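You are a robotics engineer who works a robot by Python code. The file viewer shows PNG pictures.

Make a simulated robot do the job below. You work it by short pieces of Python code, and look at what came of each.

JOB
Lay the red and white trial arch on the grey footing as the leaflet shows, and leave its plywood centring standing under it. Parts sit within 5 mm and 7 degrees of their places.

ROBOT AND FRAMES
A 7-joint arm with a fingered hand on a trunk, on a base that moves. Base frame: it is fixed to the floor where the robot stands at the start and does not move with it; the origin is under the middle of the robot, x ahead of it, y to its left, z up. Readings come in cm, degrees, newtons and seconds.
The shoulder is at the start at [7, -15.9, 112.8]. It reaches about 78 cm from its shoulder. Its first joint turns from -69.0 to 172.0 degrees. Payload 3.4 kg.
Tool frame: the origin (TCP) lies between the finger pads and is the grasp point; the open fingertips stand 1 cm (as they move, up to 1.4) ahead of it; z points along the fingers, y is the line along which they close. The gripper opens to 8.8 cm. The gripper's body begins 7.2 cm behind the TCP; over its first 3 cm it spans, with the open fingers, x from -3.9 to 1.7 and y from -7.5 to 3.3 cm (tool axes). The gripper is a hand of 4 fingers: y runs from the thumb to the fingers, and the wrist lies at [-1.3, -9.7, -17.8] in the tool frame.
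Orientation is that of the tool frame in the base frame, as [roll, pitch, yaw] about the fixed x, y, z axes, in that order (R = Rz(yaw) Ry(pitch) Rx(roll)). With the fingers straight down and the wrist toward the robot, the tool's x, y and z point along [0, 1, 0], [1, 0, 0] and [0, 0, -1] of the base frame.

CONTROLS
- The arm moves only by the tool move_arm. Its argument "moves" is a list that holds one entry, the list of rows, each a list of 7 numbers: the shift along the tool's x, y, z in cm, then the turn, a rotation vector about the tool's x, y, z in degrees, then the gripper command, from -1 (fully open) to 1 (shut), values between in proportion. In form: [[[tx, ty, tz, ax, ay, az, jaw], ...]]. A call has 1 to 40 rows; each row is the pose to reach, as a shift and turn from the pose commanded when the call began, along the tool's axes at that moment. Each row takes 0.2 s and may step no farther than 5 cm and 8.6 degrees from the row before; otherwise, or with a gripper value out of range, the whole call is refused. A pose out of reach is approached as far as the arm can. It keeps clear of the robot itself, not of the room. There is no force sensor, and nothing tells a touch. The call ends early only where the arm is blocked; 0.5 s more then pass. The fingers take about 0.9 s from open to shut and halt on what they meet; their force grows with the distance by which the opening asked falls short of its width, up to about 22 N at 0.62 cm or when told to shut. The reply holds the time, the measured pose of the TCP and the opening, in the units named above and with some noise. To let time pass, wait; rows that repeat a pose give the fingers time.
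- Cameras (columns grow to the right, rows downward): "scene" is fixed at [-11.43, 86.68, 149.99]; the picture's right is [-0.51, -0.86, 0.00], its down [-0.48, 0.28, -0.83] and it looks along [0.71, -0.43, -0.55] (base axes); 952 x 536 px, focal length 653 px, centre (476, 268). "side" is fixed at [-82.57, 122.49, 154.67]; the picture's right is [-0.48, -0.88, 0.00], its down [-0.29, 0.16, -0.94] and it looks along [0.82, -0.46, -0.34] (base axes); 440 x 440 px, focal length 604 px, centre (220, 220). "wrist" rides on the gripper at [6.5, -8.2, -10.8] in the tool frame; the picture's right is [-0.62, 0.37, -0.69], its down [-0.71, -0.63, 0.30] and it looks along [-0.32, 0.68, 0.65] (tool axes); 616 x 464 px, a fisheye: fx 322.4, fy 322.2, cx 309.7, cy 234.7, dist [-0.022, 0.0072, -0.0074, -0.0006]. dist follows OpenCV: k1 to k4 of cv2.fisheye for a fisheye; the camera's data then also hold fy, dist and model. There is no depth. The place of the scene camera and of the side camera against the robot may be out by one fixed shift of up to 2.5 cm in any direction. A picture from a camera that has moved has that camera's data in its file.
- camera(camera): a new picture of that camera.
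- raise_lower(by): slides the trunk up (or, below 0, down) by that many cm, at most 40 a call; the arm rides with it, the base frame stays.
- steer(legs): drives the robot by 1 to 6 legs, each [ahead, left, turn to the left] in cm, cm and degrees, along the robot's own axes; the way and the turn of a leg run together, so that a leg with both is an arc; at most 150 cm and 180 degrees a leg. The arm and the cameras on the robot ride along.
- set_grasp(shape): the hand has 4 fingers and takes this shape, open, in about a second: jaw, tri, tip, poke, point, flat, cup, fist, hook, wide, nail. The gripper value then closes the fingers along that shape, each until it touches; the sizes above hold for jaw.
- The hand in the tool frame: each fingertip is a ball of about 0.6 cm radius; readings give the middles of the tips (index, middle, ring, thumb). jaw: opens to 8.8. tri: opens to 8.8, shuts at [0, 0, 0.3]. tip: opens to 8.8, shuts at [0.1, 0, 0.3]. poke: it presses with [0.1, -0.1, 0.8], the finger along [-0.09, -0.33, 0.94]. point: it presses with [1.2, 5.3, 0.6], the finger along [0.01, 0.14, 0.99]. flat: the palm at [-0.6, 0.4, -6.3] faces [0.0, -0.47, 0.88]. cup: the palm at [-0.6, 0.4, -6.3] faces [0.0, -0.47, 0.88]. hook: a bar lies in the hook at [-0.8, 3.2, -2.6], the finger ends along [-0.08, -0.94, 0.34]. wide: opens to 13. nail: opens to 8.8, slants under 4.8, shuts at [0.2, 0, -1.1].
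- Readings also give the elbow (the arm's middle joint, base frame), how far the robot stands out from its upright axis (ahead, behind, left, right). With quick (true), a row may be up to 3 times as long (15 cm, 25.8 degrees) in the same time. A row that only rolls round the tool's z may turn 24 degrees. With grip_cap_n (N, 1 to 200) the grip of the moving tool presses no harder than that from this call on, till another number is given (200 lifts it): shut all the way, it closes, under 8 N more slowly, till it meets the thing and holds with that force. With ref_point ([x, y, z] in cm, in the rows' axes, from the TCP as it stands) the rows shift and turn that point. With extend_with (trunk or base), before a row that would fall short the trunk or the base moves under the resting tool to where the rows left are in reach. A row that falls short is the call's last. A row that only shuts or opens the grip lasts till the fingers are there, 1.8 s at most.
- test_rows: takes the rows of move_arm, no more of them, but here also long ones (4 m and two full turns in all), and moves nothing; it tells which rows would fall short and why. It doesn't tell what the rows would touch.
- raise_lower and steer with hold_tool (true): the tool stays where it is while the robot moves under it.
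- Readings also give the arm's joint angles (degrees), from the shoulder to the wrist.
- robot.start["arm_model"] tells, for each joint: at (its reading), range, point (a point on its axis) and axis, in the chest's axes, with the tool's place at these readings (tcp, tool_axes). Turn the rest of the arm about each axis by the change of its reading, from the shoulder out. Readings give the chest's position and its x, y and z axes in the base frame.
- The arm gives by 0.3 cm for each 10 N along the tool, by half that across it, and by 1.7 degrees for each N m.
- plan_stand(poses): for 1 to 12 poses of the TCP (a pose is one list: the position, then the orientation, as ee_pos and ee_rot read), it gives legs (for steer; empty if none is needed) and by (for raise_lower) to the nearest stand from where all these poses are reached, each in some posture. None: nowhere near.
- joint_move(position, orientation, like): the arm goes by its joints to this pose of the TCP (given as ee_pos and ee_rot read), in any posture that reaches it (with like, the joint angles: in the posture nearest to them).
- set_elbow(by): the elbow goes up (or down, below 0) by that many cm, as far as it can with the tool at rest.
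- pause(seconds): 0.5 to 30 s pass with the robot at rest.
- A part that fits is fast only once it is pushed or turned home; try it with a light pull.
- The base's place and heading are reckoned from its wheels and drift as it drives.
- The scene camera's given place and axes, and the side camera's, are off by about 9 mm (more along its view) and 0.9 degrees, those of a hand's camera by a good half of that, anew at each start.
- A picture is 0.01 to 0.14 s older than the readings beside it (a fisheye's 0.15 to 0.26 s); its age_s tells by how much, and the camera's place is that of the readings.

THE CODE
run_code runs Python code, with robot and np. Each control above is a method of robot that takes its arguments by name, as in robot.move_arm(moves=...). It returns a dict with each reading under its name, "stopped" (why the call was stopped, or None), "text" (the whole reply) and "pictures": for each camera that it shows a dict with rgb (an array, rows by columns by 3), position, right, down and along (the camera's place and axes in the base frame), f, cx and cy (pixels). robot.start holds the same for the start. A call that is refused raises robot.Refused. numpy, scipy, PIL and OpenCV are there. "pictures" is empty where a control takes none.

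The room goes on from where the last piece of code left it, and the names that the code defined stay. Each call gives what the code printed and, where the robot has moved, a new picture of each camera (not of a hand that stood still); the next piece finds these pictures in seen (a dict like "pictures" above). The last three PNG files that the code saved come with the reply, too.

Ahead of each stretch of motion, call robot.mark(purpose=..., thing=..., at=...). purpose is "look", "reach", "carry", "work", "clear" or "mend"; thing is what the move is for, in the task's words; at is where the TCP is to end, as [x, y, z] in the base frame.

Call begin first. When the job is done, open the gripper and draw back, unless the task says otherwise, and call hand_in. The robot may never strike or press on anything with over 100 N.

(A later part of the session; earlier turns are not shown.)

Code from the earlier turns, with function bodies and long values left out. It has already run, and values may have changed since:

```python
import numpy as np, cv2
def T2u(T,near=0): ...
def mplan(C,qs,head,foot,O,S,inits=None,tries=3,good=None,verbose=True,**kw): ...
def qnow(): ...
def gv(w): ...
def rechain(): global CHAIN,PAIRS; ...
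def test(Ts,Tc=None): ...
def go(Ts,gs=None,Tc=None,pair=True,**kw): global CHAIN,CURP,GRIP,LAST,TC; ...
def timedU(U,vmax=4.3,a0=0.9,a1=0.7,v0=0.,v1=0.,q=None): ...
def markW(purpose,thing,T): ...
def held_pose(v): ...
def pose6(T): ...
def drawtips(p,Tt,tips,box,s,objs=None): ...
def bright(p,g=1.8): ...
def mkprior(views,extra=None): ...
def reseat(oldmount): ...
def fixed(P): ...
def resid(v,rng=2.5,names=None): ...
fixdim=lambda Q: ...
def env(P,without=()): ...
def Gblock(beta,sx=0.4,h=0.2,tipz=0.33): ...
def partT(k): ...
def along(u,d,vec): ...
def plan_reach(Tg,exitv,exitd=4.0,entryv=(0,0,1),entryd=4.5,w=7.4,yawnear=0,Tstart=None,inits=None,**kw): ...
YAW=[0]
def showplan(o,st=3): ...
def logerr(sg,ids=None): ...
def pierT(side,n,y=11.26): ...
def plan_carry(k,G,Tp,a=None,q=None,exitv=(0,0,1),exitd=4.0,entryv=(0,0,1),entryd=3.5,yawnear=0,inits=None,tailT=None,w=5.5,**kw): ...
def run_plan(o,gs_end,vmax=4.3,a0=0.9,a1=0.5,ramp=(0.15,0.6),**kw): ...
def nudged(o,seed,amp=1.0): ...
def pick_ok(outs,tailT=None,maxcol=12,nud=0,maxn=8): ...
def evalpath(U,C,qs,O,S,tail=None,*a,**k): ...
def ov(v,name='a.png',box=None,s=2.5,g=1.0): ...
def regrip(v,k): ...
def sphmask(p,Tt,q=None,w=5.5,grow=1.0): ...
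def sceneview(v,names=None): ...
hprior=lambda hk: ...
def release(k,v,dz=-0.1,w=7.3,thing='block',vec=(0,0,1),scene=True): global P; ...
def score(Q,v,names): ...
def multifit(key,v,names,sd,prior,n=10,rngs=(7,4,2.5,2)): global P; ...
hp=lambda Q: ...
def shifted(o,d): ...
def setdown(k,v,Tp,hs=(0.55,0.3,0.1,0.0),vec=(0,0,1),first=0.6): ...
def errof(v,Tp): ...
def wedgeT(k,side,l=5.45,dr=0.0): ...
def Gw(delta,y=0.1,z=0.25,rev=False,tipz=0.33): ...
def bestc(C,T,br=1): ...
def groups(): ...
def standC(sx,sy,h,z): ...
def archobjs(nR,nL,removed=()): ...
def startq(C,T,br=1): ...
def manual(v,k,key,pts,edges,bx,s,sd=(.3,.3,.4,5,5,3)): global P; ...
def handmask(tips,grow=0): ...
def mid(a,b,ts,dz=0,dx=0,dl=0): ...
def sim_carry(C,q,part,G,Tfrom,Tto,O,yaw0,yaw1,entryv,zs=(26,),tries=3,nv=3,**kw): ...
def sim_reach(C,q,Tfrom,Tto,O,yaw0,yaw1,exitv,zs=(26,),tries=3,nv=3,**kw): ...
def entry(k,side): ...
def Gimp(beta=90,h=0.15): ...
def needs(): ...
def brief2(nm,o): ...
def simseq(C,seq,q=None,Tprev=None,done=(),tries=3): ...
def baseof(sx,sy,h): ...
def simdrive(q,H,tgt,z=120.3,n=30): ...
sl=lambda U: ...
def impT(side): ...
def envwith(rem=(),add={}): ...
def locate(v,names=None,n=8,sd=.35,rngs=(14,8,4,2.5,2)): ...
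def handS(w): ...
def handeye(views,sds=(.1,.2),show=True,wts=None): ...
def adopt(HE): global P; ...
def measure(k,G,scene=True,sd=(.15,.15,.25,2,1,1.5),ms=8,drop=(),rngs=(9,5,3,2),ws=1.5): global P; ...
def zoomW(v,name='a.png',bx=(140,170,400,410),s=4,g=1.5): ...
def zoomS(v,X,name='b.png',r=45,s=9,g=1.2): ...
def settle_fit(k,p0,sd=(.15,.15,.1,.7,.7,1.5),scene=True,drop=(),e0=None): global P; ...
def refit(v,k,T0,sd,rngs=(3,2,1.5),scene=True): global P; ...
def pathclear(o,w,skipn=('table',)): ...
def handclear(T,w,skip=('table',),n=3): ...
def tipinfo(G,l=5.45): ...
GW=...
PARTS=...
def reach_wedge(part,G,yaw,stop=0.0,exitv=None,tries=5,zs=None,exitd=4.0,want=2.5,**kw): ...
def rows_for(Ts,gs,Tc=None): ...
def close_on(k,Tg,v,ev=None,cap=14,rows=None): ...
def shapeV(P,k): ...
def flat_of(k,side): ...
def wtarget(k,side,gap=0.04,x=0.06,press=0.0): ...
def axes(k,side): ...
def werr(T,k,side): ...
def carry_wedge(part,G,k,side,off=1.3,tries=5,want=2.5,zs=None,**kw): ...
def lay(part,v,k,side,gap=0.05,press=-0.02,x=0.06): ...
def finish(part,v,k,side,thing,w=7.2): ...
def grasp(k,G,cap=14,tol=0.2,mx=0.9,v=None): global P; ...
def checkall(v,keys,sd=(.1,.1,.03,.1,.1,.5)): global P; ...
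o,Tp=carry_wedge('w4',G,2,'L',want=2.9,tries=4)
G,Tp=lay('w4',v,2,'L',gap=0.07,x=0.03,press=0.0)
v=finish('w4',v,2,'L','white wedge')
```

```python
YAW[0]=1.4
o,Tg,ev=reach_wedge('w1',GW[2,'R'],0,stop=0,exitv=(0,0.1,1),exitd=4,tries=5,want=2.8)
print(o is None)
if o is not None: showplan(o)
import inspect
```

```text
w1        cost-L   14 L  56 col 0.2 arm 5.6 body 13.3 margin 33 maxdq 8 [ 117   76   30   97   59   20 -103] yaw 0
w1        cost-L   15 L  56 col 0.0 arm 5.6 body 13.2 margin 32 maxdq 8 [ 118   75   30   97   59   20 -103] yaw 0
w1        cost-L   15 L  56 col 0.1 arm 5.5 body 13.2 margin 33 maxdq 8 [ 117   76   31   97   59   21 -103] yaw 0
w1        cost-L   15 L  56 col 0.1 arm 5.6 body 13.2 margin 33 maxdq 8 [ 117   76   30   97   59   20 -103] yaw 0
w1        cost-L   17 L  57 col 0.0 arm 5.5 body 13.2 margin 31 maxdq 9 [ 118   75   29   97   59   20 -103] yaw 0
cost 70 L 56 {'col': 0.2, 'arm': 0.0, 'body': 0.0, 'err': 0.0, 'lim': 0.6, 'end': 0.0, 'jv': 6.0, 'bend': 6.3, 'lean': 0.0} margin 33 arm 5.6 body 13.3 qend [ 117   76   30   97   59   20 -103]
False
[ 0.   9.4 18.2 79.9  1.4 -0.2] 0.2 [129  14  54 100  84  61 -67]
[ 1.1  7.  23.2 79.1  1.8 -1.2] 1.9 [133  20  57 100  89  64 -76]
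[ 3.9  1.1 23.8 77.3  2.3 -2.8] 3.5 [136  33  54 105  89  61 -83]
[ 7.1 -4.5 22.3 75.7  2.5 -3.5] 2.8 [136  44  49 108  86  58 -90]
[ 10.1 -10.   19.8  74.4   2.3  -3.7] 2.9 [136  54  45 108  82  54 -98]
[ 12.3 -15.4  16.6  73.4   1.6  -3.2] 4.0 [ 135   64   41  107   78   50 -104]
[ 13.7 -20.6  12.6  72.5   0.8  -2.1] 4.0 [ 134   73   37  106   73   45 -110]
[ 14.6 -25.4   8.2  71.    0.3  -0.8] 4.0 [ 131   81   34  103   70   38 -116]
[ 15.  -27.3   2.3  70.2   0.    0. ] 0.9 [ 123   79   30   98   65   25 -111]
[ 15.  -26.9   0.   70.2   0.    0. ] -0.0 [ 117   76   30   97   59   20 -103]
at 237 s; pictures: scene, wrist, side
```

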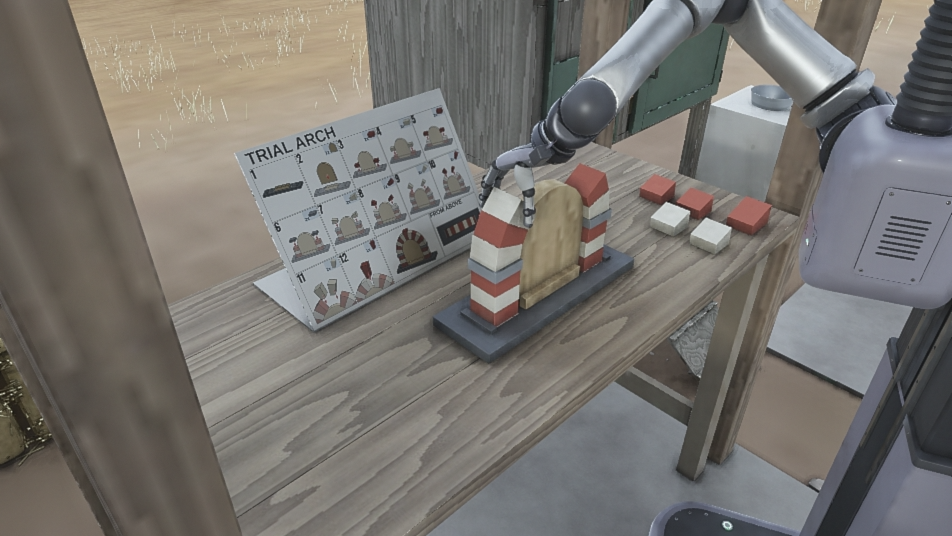

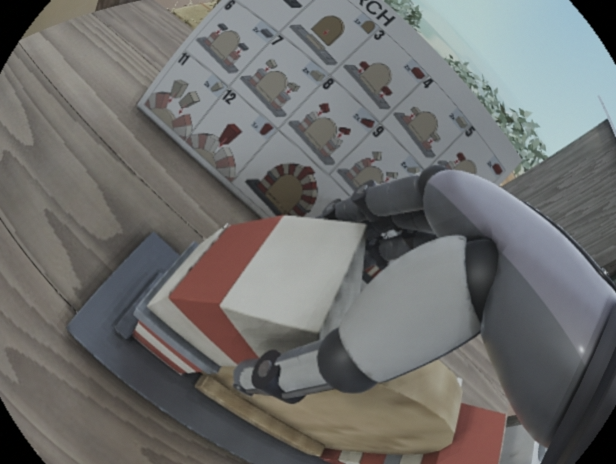

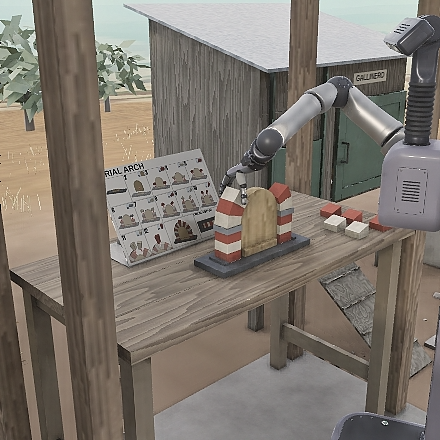

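```python
print(pathclear(o,7.3)[:14]); print(np.round(o['U'][:8],1))
```

```text
[(0.2, 'w4', 2), (0.7, 'w4', 12), (0.4, 'w4', 12), (1.9, 'w4', 12), (3.7, 'w4', 12), (3.9, 'cen', 12), (3.5, 'cen', 12), (3.1, 'cen', 12), (2.9, 'cen', 12), (2.8, 'cen', 12), (3.0, 'cen', 12), (3.4, 'cen', 12), (3.0, 'r1', 12), (3.2, 'r1', 12)]
[[ 0.   9.4 18.2 79.9  1.4 -0.2]
 [ 0.   9.6 20.4 79.9  1.4 -0.2]
 [ 0.4  8.8 22.3 79.7  1.5 -0.5]
 [ 1.1  7.  23.2 79.1  1.8 -1.2]
 [ 1.9  5.1 23.8 78.5  2.  -1.9]
 [ 2.8  3.1 24.  77.9  2.2 -2.4]
 [ 3.9  1.1 23.8 77.3  2.3 -2.8]
 [ 4.9 -0.8 23.4 76.8  2.4 -3.1]]
at 237 s; pictures: none, as the robot has not moved
```

```python
o,Tg,ev=reach_wedge('w1',GW[2,'R'],0,stop=0,exitv=(-0.03,-0.05,1),exitd=5.2,tries=4,want=2.8)
print(o is None)
if o is not None:
    pc=pathclear(o,7.3); print(pc[:14]); print(np.round(o['U'][:6],1))
    if min(c[0] for c in pc[1:8])>=0.6:
        markW('reach','white wedge',Tg); run_plan(o,gv(7.4),vmax=4.5)
        G=grasp('w1',GW[2,'R'])
        o,Tp=carry_wedge('w1',G,2,'R',want=2.8,tries=4)
        if o is not None: showplan(o)
```

```text
w1        cost-L   14 L  57 col 0.0 arm 5.6 body 13.1 margin 32 maxdq 8 [ 118   75   30   97   59   20 -103] yaw 0
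w1        cost-L   15 L  57 col 0.0 arm 5.6 body 13.1 margin 33 maxdq 8 [ 118   75   30   97   59   20 -103] yaw 0
w1        cost-L   15 L  57 col 0.0 arm 5.5 body 13.1 margin 34 maxdq 8 [ 117   76   31   97   59   21 -104] yaw 0
w1        cost-L   16 L  57 col 0.0 arm 5.5 body 13.2 margin 33 maxdq 9 [ 117   76   30   97   59   20 -103] yaw 0
cost 71 L 57 {'col': 0.0, 'arm': 0.0, 'body': 0.0, 'err': 0.0, 'lim': 0.6, 'end': 0.0, 'jv': 6.1, 'bend': 7.0, 'lean': 0.0} margin 33 arm 5.6 body 13.1 qend [ 118   75   30   97   59   20 -103]
False
[(0.2, 'w4', 2), (0.8, 'w4', 12), (0.9, 'w4', 12), (2.0, 'w4', 12), (3.8, 'w4', 12), (4.0, '', 0), (4.0, '', 0), (4.0, '', 0), (3.6, 'cen', 12), (3.3, 'cen', 12), (3.2, 'cen', 12), (3.3, 'cen', 12), (3.2, 'r1', 12), (3.2, 'r1', 12)]
[[ 0.   9.4 18.2 79.9  1.4 -0.2]
 [-0.1  9.3 20.5 79.9  1.4 -0.2]
 [ 0.   8.9 22.7 79.9  1.4 -0.2]
 [ 1.   7.3 23.8 79.2  1.4 -0.6]
 [ 2.   5.4 24.5 78.5  1.4 -1. ]
 [ 3.2  3.5 24.8 77.8  1.4 -1.4]]
t 241.8 rows 20 W [ 14.93 -27.02  -0.02  70.23  -0.16  -0.19] w 7.49 q [119.9, 76.0, 29.0, 98.1, 58.6, 21.5, -102.5] dq [ 1  0 -1  0  0  0  1] err [-0.09 -0.06  0.03] [ 0.11 -0.04  0.24] stopped None
e [ 0.3  -0.26 -0.34 -0.09 -0.25  0.1 ] [86, 86, 86, 86]
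trim [ 0.06  0.1  -0.43]
t 243.5 rows 2 W [ 15.01 -26.94  -0.37  70.28  -0.05  -0.15] w 5.05 q [118.4, 75.2, 29.4, 97.5, 57.2, 20.6, -100.7] dq [-1  0  0  0 -2  0  2] err [-0.13  0.01  0.39] [-0.2  -0.25 -0.16] stopped None
held: slip [ 0.18  0.07 -0.31  0.43  0.33  0.87] [74, 74, 74, 74, 74, 74, 73, 55] tips [[0.49, 3.12, 0.25], [-1.02, 3.09, 0.28], [-2.26, 3.14, 0.03], [-0.07, -3.24, 0.35]] w 5.05
tips y/below/above [ 0.59 -0.69 -2.02  0.07] [1.59 1.1  0.83 1.51] [1.45 2.31 2.96 1.69]
w1        cost-L   22 L  45 col 0.0 arm 6.0 body 14.5 margin 23 maxdq 7 [140  32  45 120  86  76 -83] yaw 0
w1        cost-L   23 L  46 col 0.0 arm 6.0 body 14.5 margin 23 maxdq 8 [140  32  45 120  86  76 -83] yaw 0
w1        cost-L   23 L  45 col 0.0 arm 6.0 body 14.5 margin 23 maxdq 8 [140  31  45 120  86  76 -83] yaw 0
w1        cost-L   25 L  45 col 0.0 arm 6.0 body 14.5 margin 23 maxdq 8 [141  31  45 120  86  76 -83] yaw 0
cost 67 L 45 {'col': 0.0, 'arm': 0.0, 'body': 0.0, 'err': 0.0, 'lim': 1.9, 'end': 1.8, 'jv': 5.4, 'bend': 10.4, 'lean': 0.0} margin 24 arm 6.0 body 14.5 qend [140  32  45 120  86  76 -83]
[ 15.1 -26.8  -0.4  70.2   0.   -0. ] -0.4 [ 118   75   29   97   57   20 -101]
[ 14.5 -24.8   6.7  73.   -0.3  -0.1] 4.0 [ 133   77   28  105   64   36 -108]
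[ 13.2 -20.5  12.4  78.8  -0.9  -0.2] 4.0 [ 138   69   32  110   67   49 -102]
[ 10.6 -16.3  17.8  84.8  -1.2  -0.3] 4.0 [142  58  37 113  74  61 -98]
[  7.2 -12.3  22.6  91.3  -1.1  -0.4] 2.6 [145  47  43 113  83  70 -96]
[ 2.1 -9.  23.2 99.5 -0.3 -0.8] 3.8 [145  36  47 115  90  78 -91]
[  0.2  -8.4  19.5 102.3   0.1  -1.1] 0.8 [142  32  46 119  87  77 -84]
at 243 s; pictures: scene, wrist, side, b.png, a.png
```

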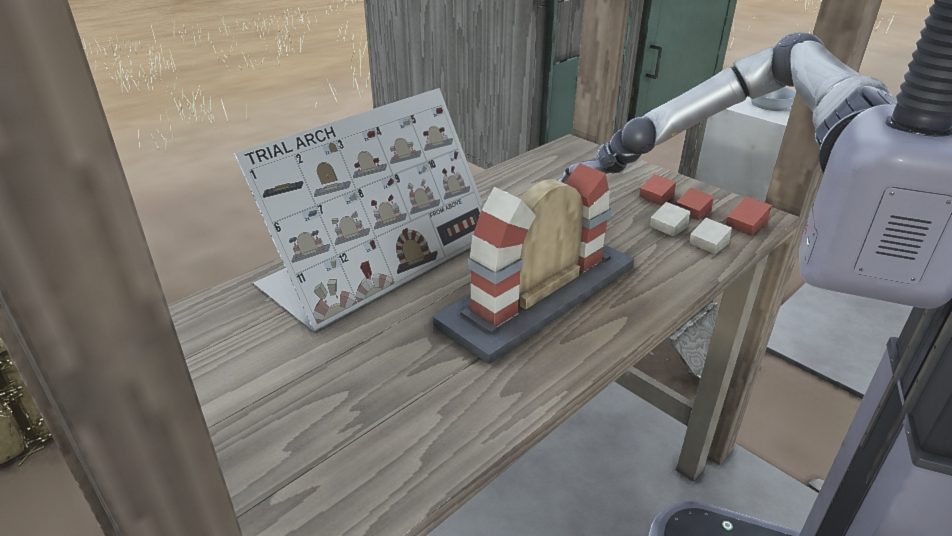

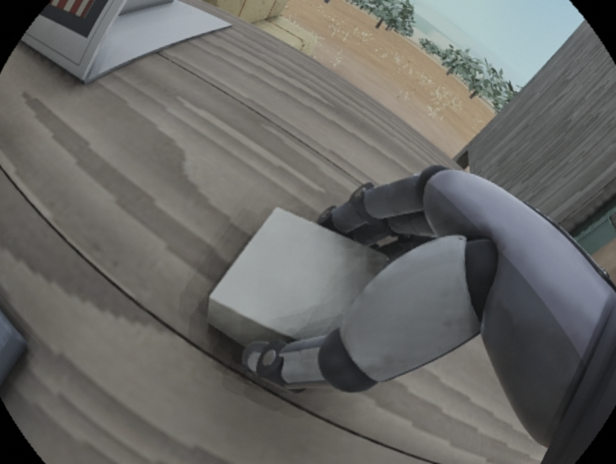

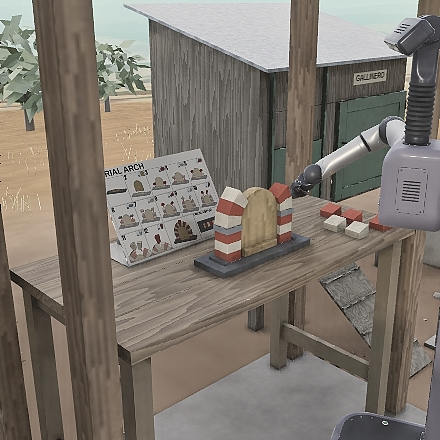

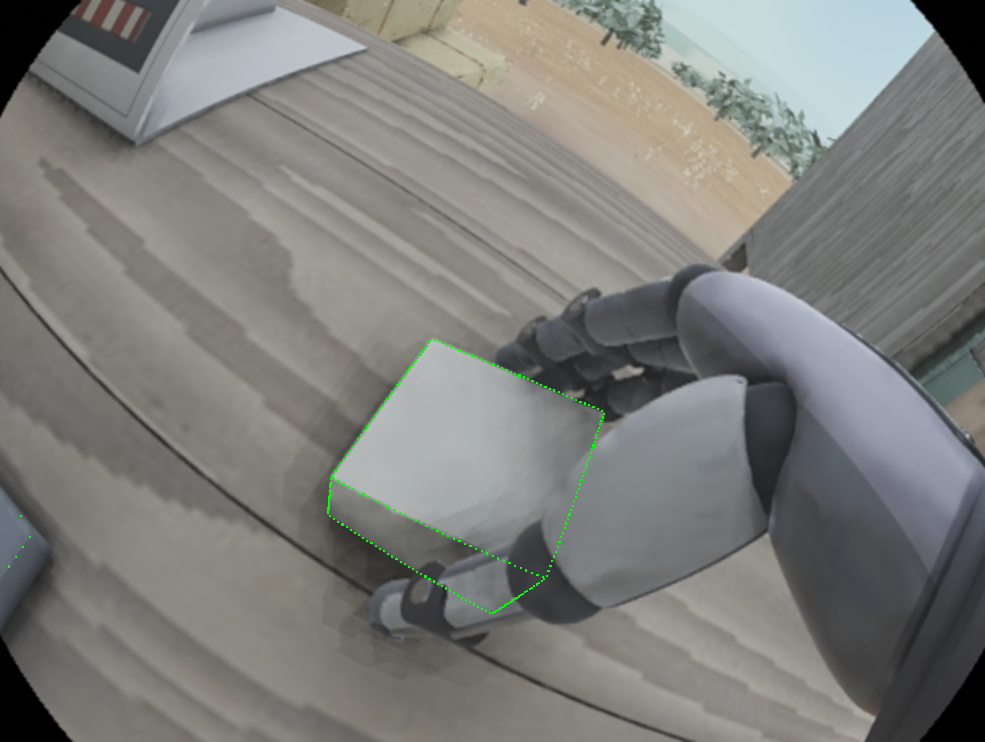

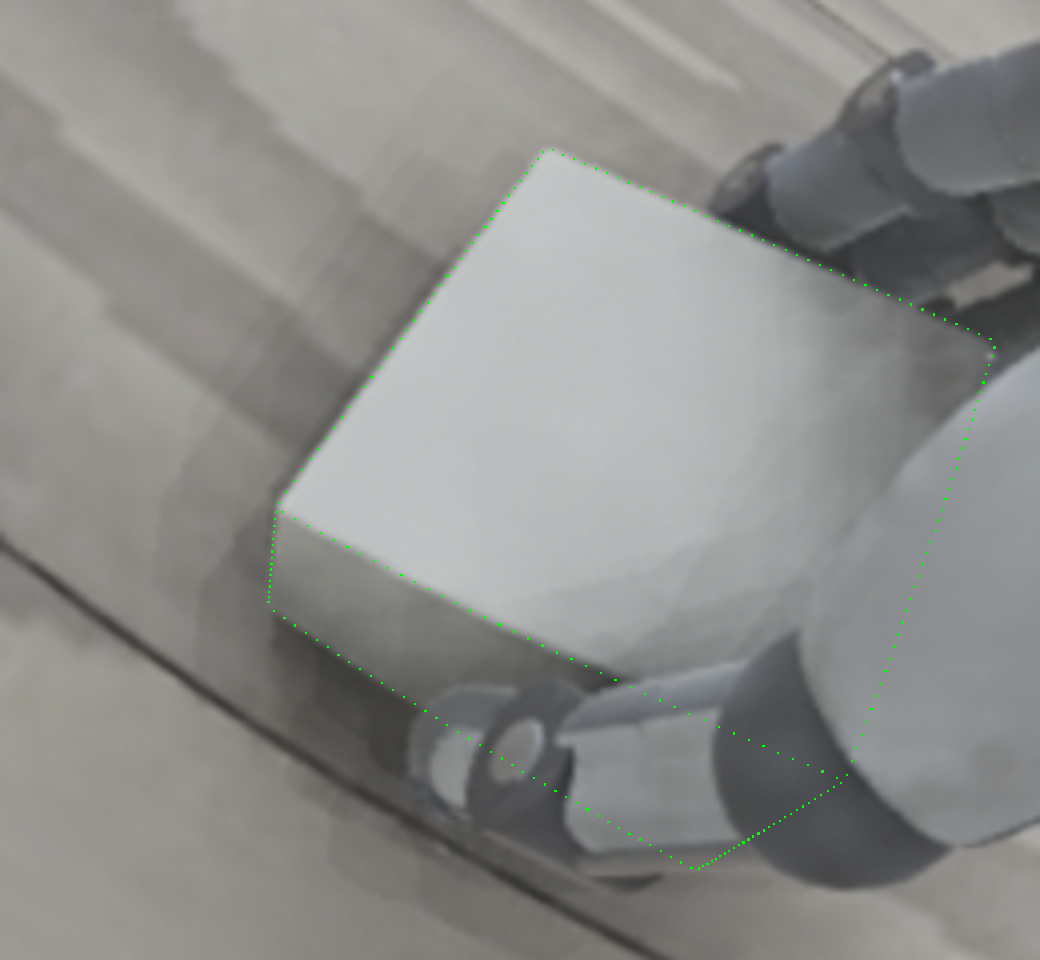

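```python
markW('carry','white wedge',Tp@G); run_plan(o,None,vmax=4.5,a0=0.7)
v=measure('w1',G,sd=(.15,.2,.25,3,1,1.5)); print(werr(held_pose(v),2,'R')); zoomW(v); zoomS(v,Tp[:3,3])
```

```text
t 247.3 rows 17 W [  0.23  -8.4   19.49 102.32   0.04  -0.93] w 4.88 q [141.1, 33.1, 47.5, 119.5, 86.9, 78.6, -84.6] dq [0 0 0 0 0 0 0] err [-0.   -0.01 -0.03] [-0.11  0.01  0.08] stopped None
wrist [  0.19  -8.56  19.55 -41.97   0.24  -0.28] e [ 0.31 -0.06  0.06 -0.23 -0.14 -0.14] slip [ 0.   -0.04 -0.02  0.98 -0.11  0.16] [82, 82, 82, 82, 82, 82, 78, 64] [546, 542, 535, 535, 510]
fit [(1085, 0.3), (98, 0.12), (50, 0.58)]
both  [  0.21  -8.57  19.51 -41.77   0.17  -0.19] sd [0.01 0.01 0.02 0.42 0.17 0.14]
off bed 1.22, off centring 1.03, x 0.21, rot [-0.9  0.1 -0.2], from nominal [ 0.21 -0.16  1.42]
at 247 s; pictures: scene, wrist, side, a.png, b.png
```

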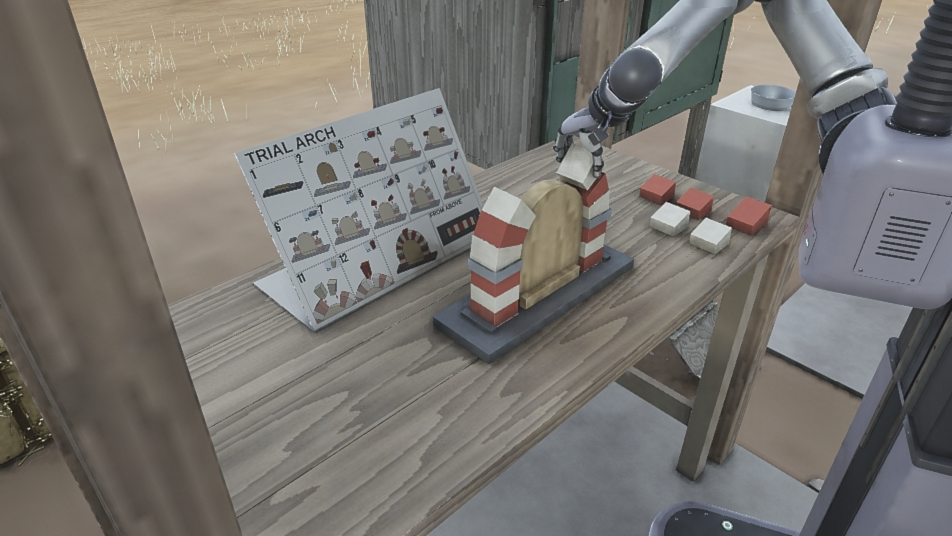

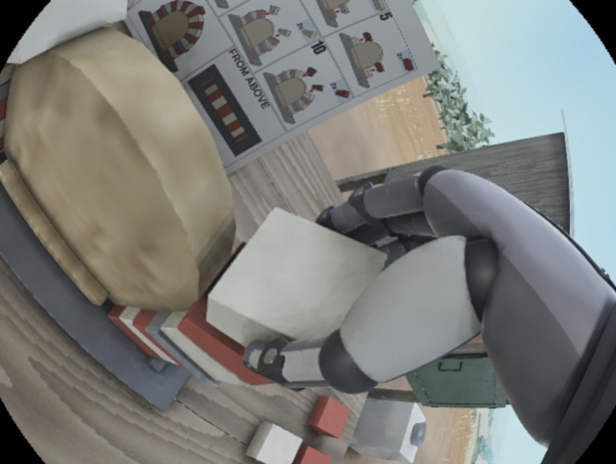

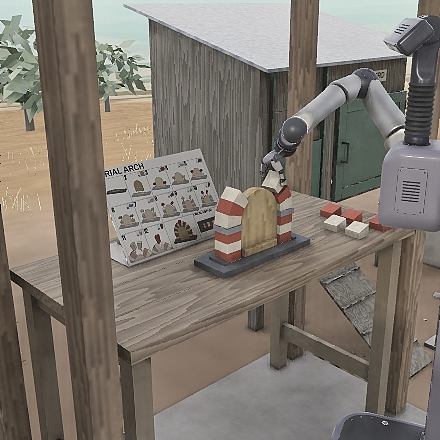

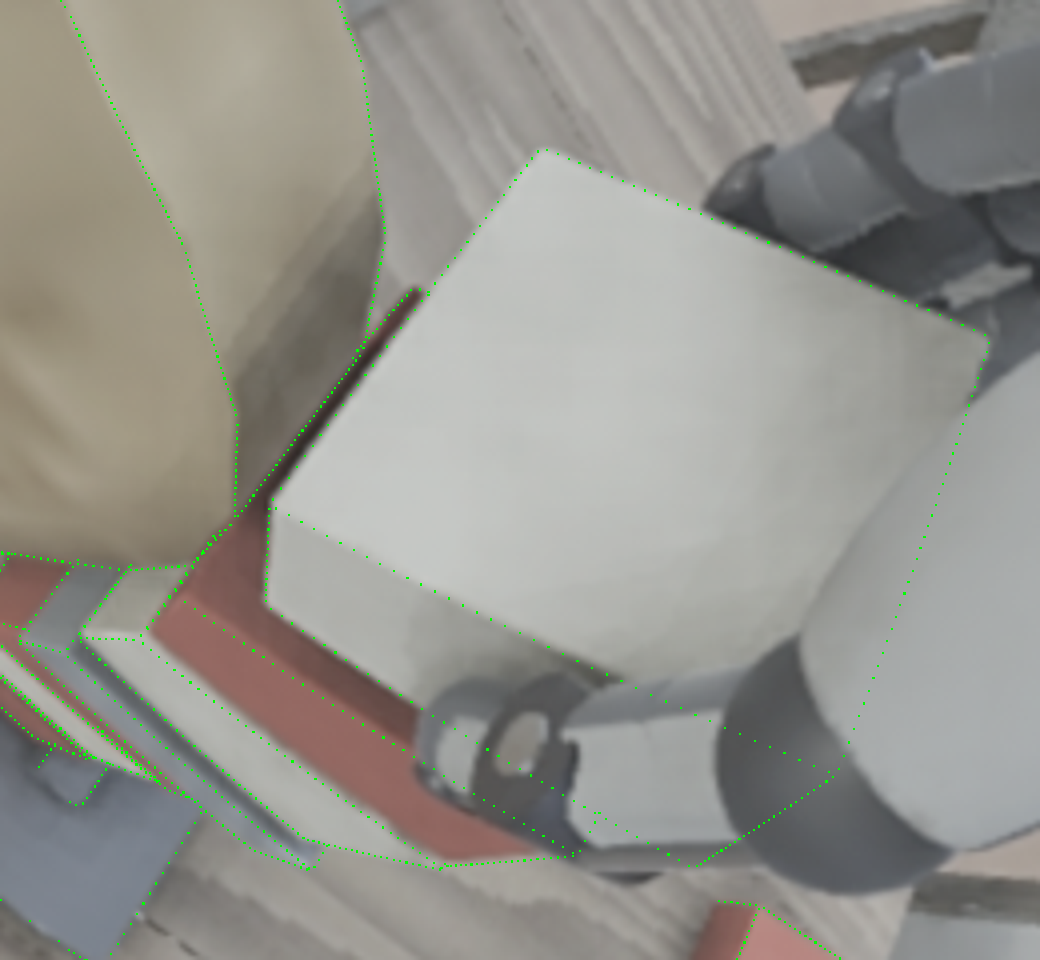

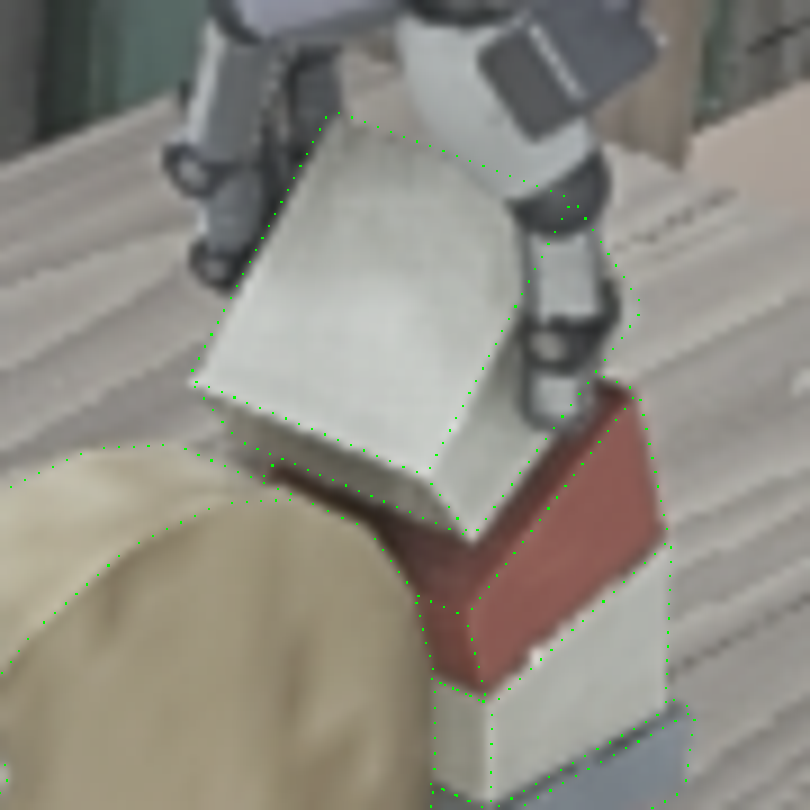

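```python
G,Tp=lay('w1',v,2,'R',gap=0.03,x=0.03,press=0.02)
v=measure('w1',G,sd=(.08,.08,.1,1.2,.8,1),ms=3,rngs=(4,2.5,2)); print(werr(held_pose(v),2,'R')); zoomW(v); zoomS(v,Tp[:3,3])
```

```text
t 248.6 rows 6 W [  0.1   -8.36  18.1  101.63   0.51  -0.9 ] w 4.87 q [139.9, 33.3, 46.7, 120.9, 84.8, 77.0, -82.5] dq [0 0 0 0 0 0 0] err [ 0.17 -0.09  0.08] [-0.29 -0.07 -0.24] stopped None
wrist [  0.    -8.57  18.01 -41.2   -0.1   -0.05] e [ 0.2   0.01  0.13 -0.23 -0.23 -0.18] slip [ 0.02  0.04 -0.04  0.17  0.01  0.36] [73, 73, 64] [531, 531, 531, 530, 530]
fit [(1065, 0.3), (95, 0.18), (37, 0.25)]
both  [ -0.    -8.56  18.02 -41.08  -0.1   -0.06] sd [0.01 0.01 0.02 0.44 0.17 0.17]
off bed -0.03, off centring 0.04, x -0.00, rot [-0.2 -0.1 -0. ], from nominal [-0.   -0.15 -0.08]
at 249 s; pictures: scene, wrist, side, a.png, b.png
```

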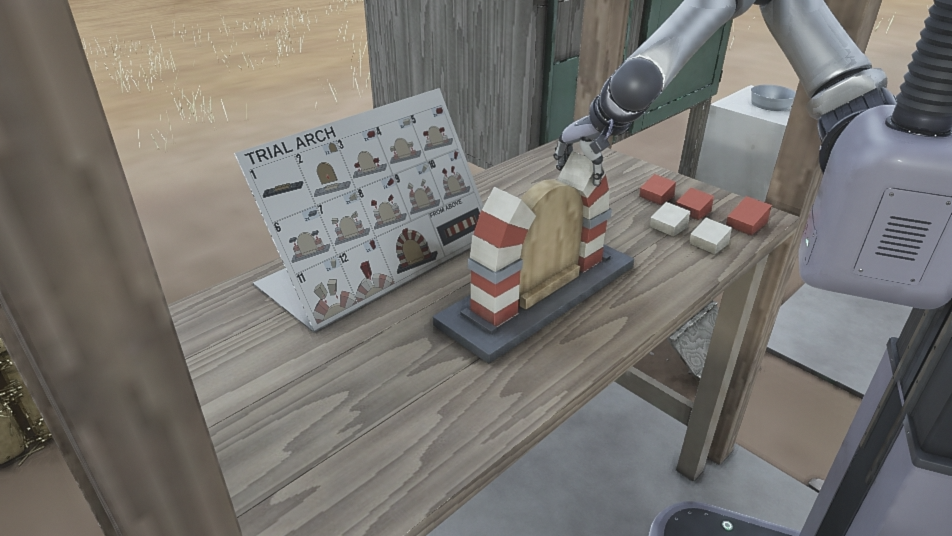

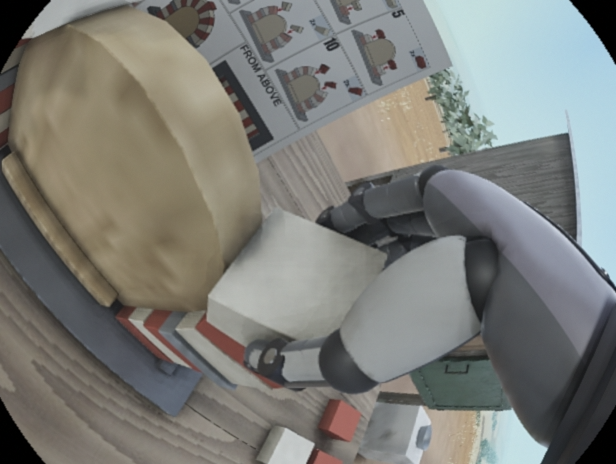

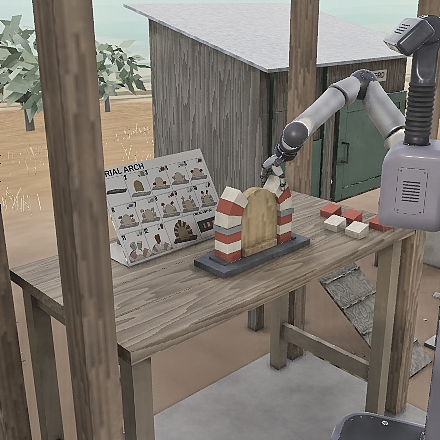

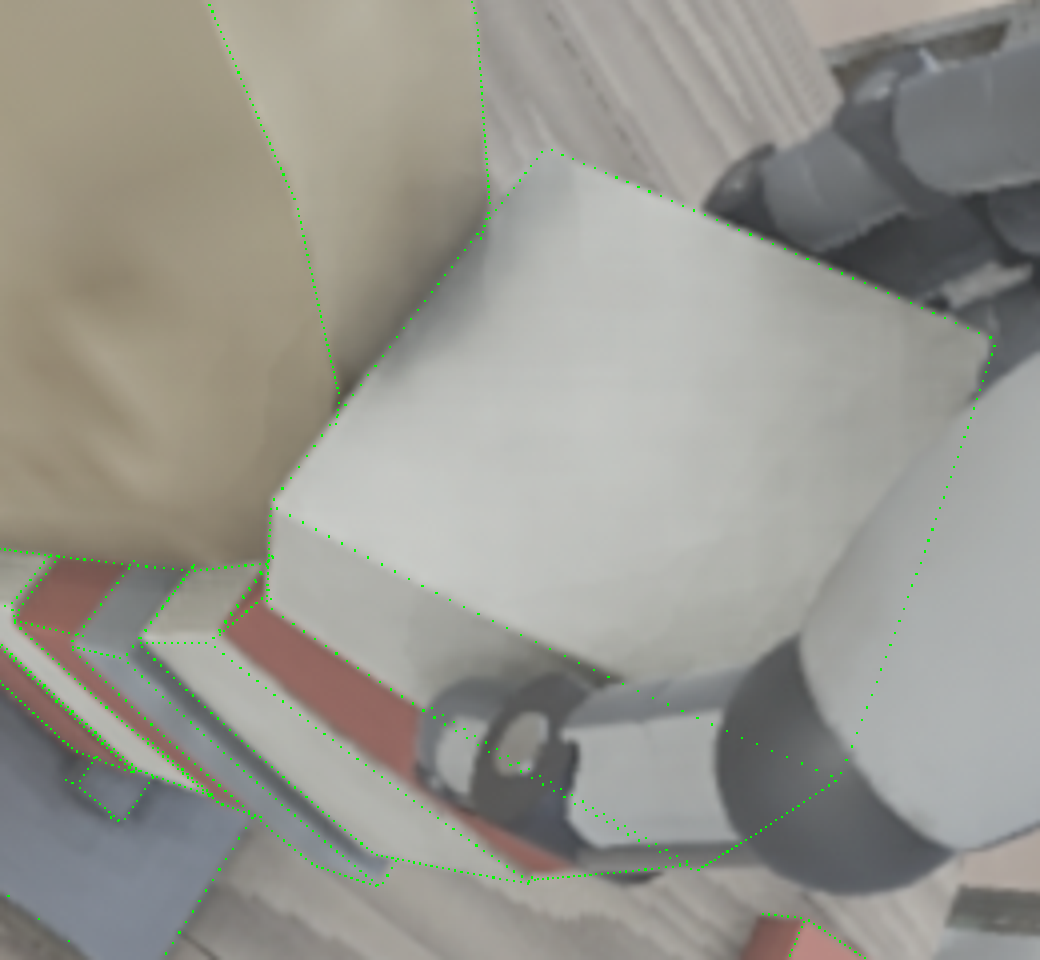

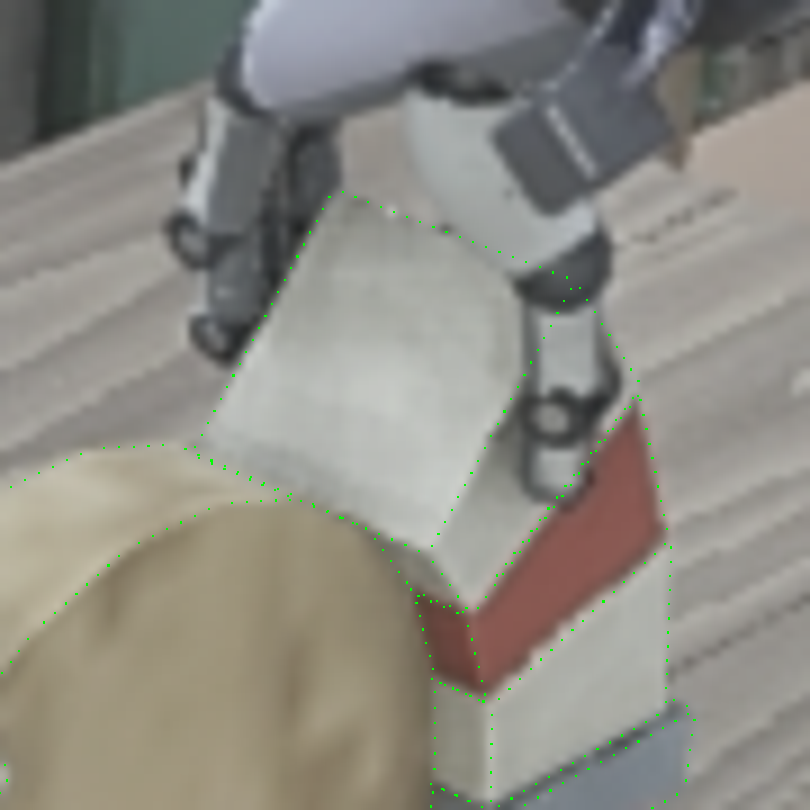

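```python
v=finish('w1',v,2,'R','white wedge'); checkall(v,['w1','r1','w2','g1','cen','w4'])
YAW[0]=0.5
o,Tg,ev=reach_wedge('r3',GW[3,'R'],0,stop=0,exitv=(-0.02,-0.1,1),exitd=5.0,tries=4,want=2.8,zs=(16,22))
print(o is None)
if o is not None: showplan(o); print(pathclear(o,7.3))
```

```text
t 249.7 rows 1 W [  0.05  -8.46  18.1  101.54   0.52  -0.95] w 7.12 q [139.8, 33.3, 46.6, 120.8, 84.8, 77.0, -82.6] dq [0 0 0 0 0 0 0] err [ 0.08 -0.15  0.03] [-0.31  0.15  0.02] stopped None
fit [(1053, 0.3), (103, 0.15), (34, 0.23)]
placed w1 [ -0.05  -8.53  18.04 -41.55  -0.13  -0.38] moved [-0.47 -0.14 -0.27] [-0.05  0.03  0.02] e [ 0.03 -0.08  0.13 -0.19 -0.05 -0.14]
tool [  0.16  -8.5   18.04 101.67   0.45  -1.15]
free : off bed -0.00, off centring 0.03, x -0.05, rot [-0.6 -0.3 -0.3], from nominal [-0.05 -0.11 -0.06]
fit [(1025, 0.28), (101, 0.17), (40, 0.25)]
tied : off bed -0.01, off centring 0.02, x -0.05, rot [-0.1 -0.2 -0.3], from nominal [-0.05 -0.12 -0.07]
{'w1': array([-0.,  0.,  0.]), 'r1': array([0.03, 0.01, 0.01]), 'w2': array([ 0.03, -0.02,  0.04]), 'g1': array([ 0.04, -0.  ,  0.02]), 'cen': array([ 0.02, -0.03,  0.02]), 'w4': array([0.01, 0.  , 0.01])}
r3        cost-L  873 L  74 col 0.0 arm 2.5 body 14.9 margin -10 maxdq 10 [ 141  132   48   92   89   56 -182] yaw 0
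r3        cost-L  873 L  74 col 0.0 arm 2.5 body 14.9 margin -10 maxdq 10 [ 141  132   48   92   89   56 -182] yaw 0
r3        cost-L  878 L  71 col 0.0 arm 2.5 body 14.9 margin -10 maxdq 10 [ 141  132   48   92   89   56 -182] yaw 0
r3        cost-L  878 L  71 col 0.1 arm 2.5 body 14.9 margin -10 maxdq 11 [ 141  132   48   92   89   56 -182] yaw 0
   skip {'col': 0.0, 'arm': 38.6, 'body': 0.0, 'err': 0.0, 'lim': 73.3, 'end': 506.6, 'jv': 8.7, 'bend': 19.0, 'lean': 0.0}
   skip {'col': 0.0, 'arm': 38.7, 'body': 0.0, 'err': 0.0, 'lim': 73.1, 'end': 506.5, 'jv': 8.9, 'bend': 19.3, 'lean': 0.0}
   skip {'col': 0.0, 'arm': 38.1, 'body': 0.0, 'err': 0.0, 'lim': 76.0, 'end': 506.6, 'jv': 8.4, 'bend': 20.2, 'lean': 0.0}
   skip {'col': 0.1, 'arm': 37.8, 'body': 0.0, 'err': 0.0, 'lim': 76.0, 'end': 506.6, 'jv': 8.5, 'bend': 20.8, 'lean': 0.0}
True
at 250 s; pictures: scene, wrist, side, a.png, b.png
```

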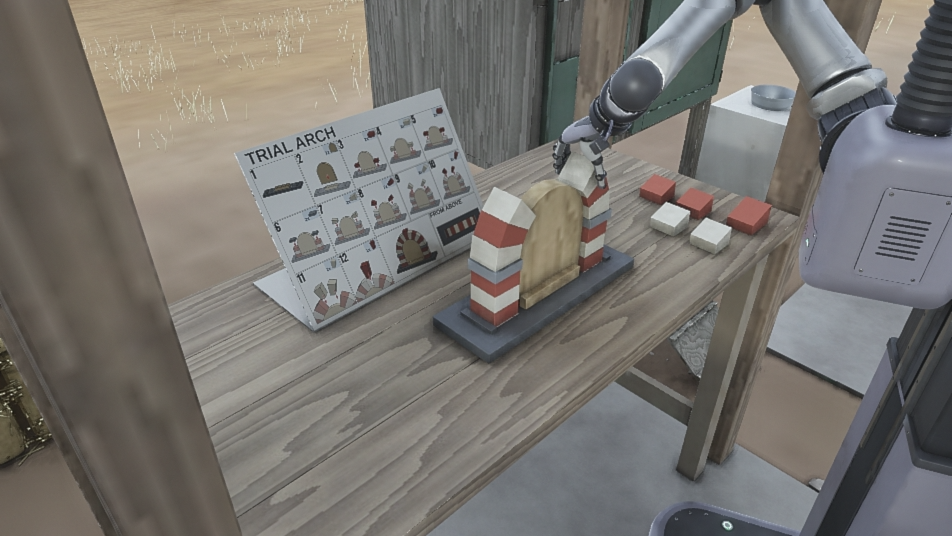

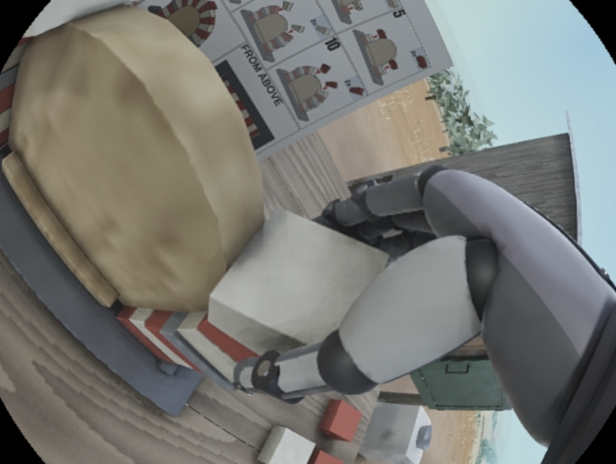

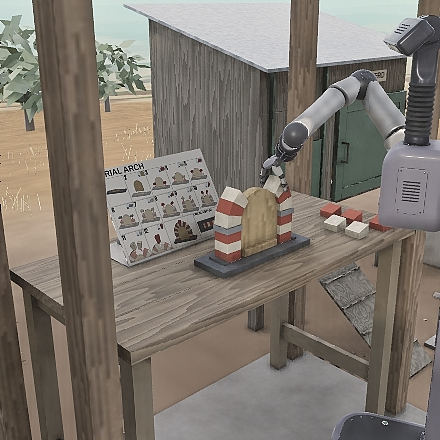

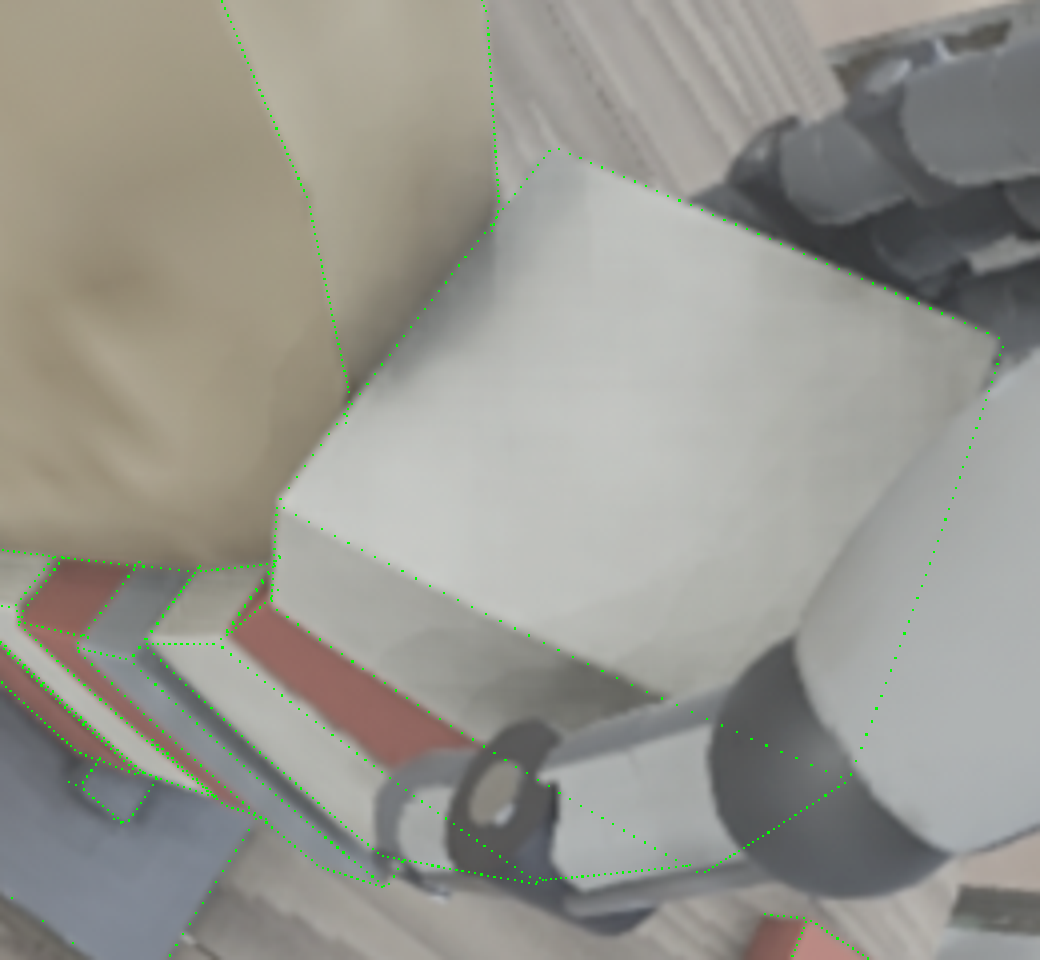

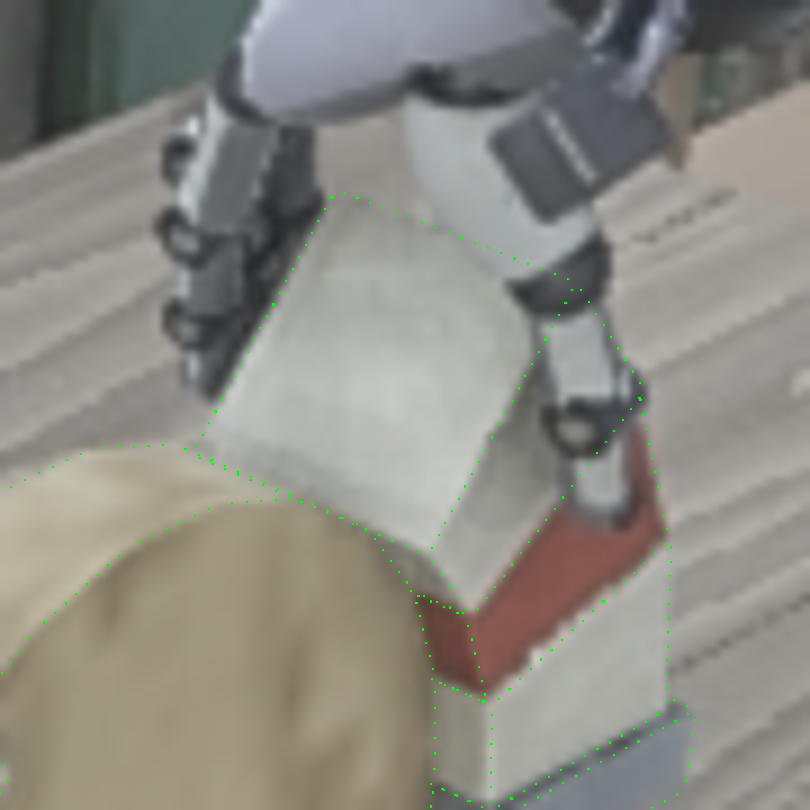

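```python
for key in sorted(GW): 
    if key[0]>=3:
        G_=GW[key]; print(key,PARTS.get(key),np.round(G_[:3,3],2),np.round(T2u(partT(PARTS[key])@G_),1),np.round(T2u(wedgeT(*key)@G_),1),tipinfo(G_))
print([j['range'] for j in robot.start['arm_model']['joints']] if 'joints' in robot.start['arm_model'] else robot.start['arm_model'])
showplan(mplan.all[0]); print(test(timedU(mplan.all[0]['curve'],q=qnow())))
```

```text
(3, 'L') r4 [-0.   -0.83 -0.23] [  -3.   -46.7   -0.5  115.8 -180.    -0. ] [ 0.   6.7 20.7 66.7  0.  -0. ] (array([-1.08,  0.11,  1.13, -0.67]), array([1.01, 1.66, 2.48, 1.23]), array([2.52, 1.52, 0.41, 2.18]))
(3, 'R') r3 [ 0.   -0.1   0.56] [  6.  -45.9   0.2  60.2   0.1  -0. ] [  0.   -5.6  20.6 109.3   0.   -0. ] (array([ 0.48, -0.68, -1.91,  0.08]), array([2.17, 1.46, 0.97, 1.92]), array([0.91, 1.95, 2.8 , 1.27]))
(4, 'L') w6 [-0.   -0.9  -0.29] [ -12.1  -37.3   -0.6  118.8 -179.8   -0. ] [ 0.   3.7 22.3 53.4  0.  -0. ] (array([-1.12,  0.03,  0.99, -0.72]), array([0.94, 1.66, 2.54, 1.18]), array([2.59, 1.54, 0.39, 2.24]))
(4, 'R') w5 [ 0.   -0.12  0.6 ] [ -3.  -36.4   0.2  56.2  -0.   -0. ] [  0.   -2.6  21.8 121.6   0.   -0. ] (array([ 0.45, -0.64, -1.82,  0.08]), array([2.25, 1.45, 0.87, 1.97]), array([0.84, 1.95, 2.87, 1.22]))
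{'at': [147.75, 20.58, 66.27, 101.63, 106.71, 71.11, -105.81], 'range': [[-66.0, 170.0], [-23.0, 147.0], [-147.0, 147.0], [2.0, 144.0], [-164.0, 164.0], [-115.0, 115.0], [-172.0, 172.0]], 'point': [[6.95, -9.14, 0.04], [6.95, -15.8, 0.04], [11.14, -18.75, 6.69], [22.38, -23.17, 22.36], [27.82, -15.14, 23.64], [35.78, 2.95, 21.58], [39.1, 2.95, 17.19]], 'axis': [[0.0, -1.0, 0.0007], [0.846, -0.0004, -0.5332], [0.4992, -0.3509, 0.7922], [-0.699, 0.3772, 0.6075], [0.4009, 0.9102, -0.1038], [-0.7681, 0.2722, -0.5796], [0.6022, -0.0005, -0.7983]], 'slides': [False, False, False, False, False, False, False], 'tcp': [45.48, 4.2, 3.8], 'tool_axes': [[0.0, 1.0, -0.0007], [1.0, 0.0, 0.0005], [0.0005, -0.0007, -1.0]]}
[  0.1  -8.4  18.  101.5   0.3  -1. ] 0.3 [139  33  46 120  84  76 -82]
[  2.3 -10.2  25.4  99.1  -5.   -3.4] 2.8 [146  38  49 112  94  82 -93]
[  7.2 -14.5  24.   93.5 -13.6  -7.5] 4.0 [144  45  44 105  93  80 -95]
[ 11.5 -19.3  18.4  88.3 -19.2 -10.3] 4.0 [139  54  39 101  87  72 -95]
[ 13.9 -25.5  12.9  81.8 -20.7 -11.1] 4.0 [138  67  33 101  80  63 -98]
[ 12.8 -32.8   9.3  74.6 -16.3  -8.7] 4.0 [ 146   93   30  105   68   61 -114]
[  9.8 -39.5   7.5  68.   -9.   -4.8] 4.0 [ 145  119   44  105   69   64 -143]
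[  6.6 -45.9   5.4  61.5  -1.4  -0.8] 2.1 [ 141  129   54   96   85   63 -173]
[  6.  -45.9   0.2  60.2   0.1   0. ] -0.2 [ 141  132   48   92   89   56 -182]
would fall short: row 17, 18, 19, 20, 21 (row 17: joint 7 at its end (1 is at the shoulder); short by 1.7 cm and 2.0 degrees; another posture of the arm reaches the last pose; with extend_with the robot looks for a place from which the rows are in reach)
at 250 s; pictures: scene, wrist, side
```

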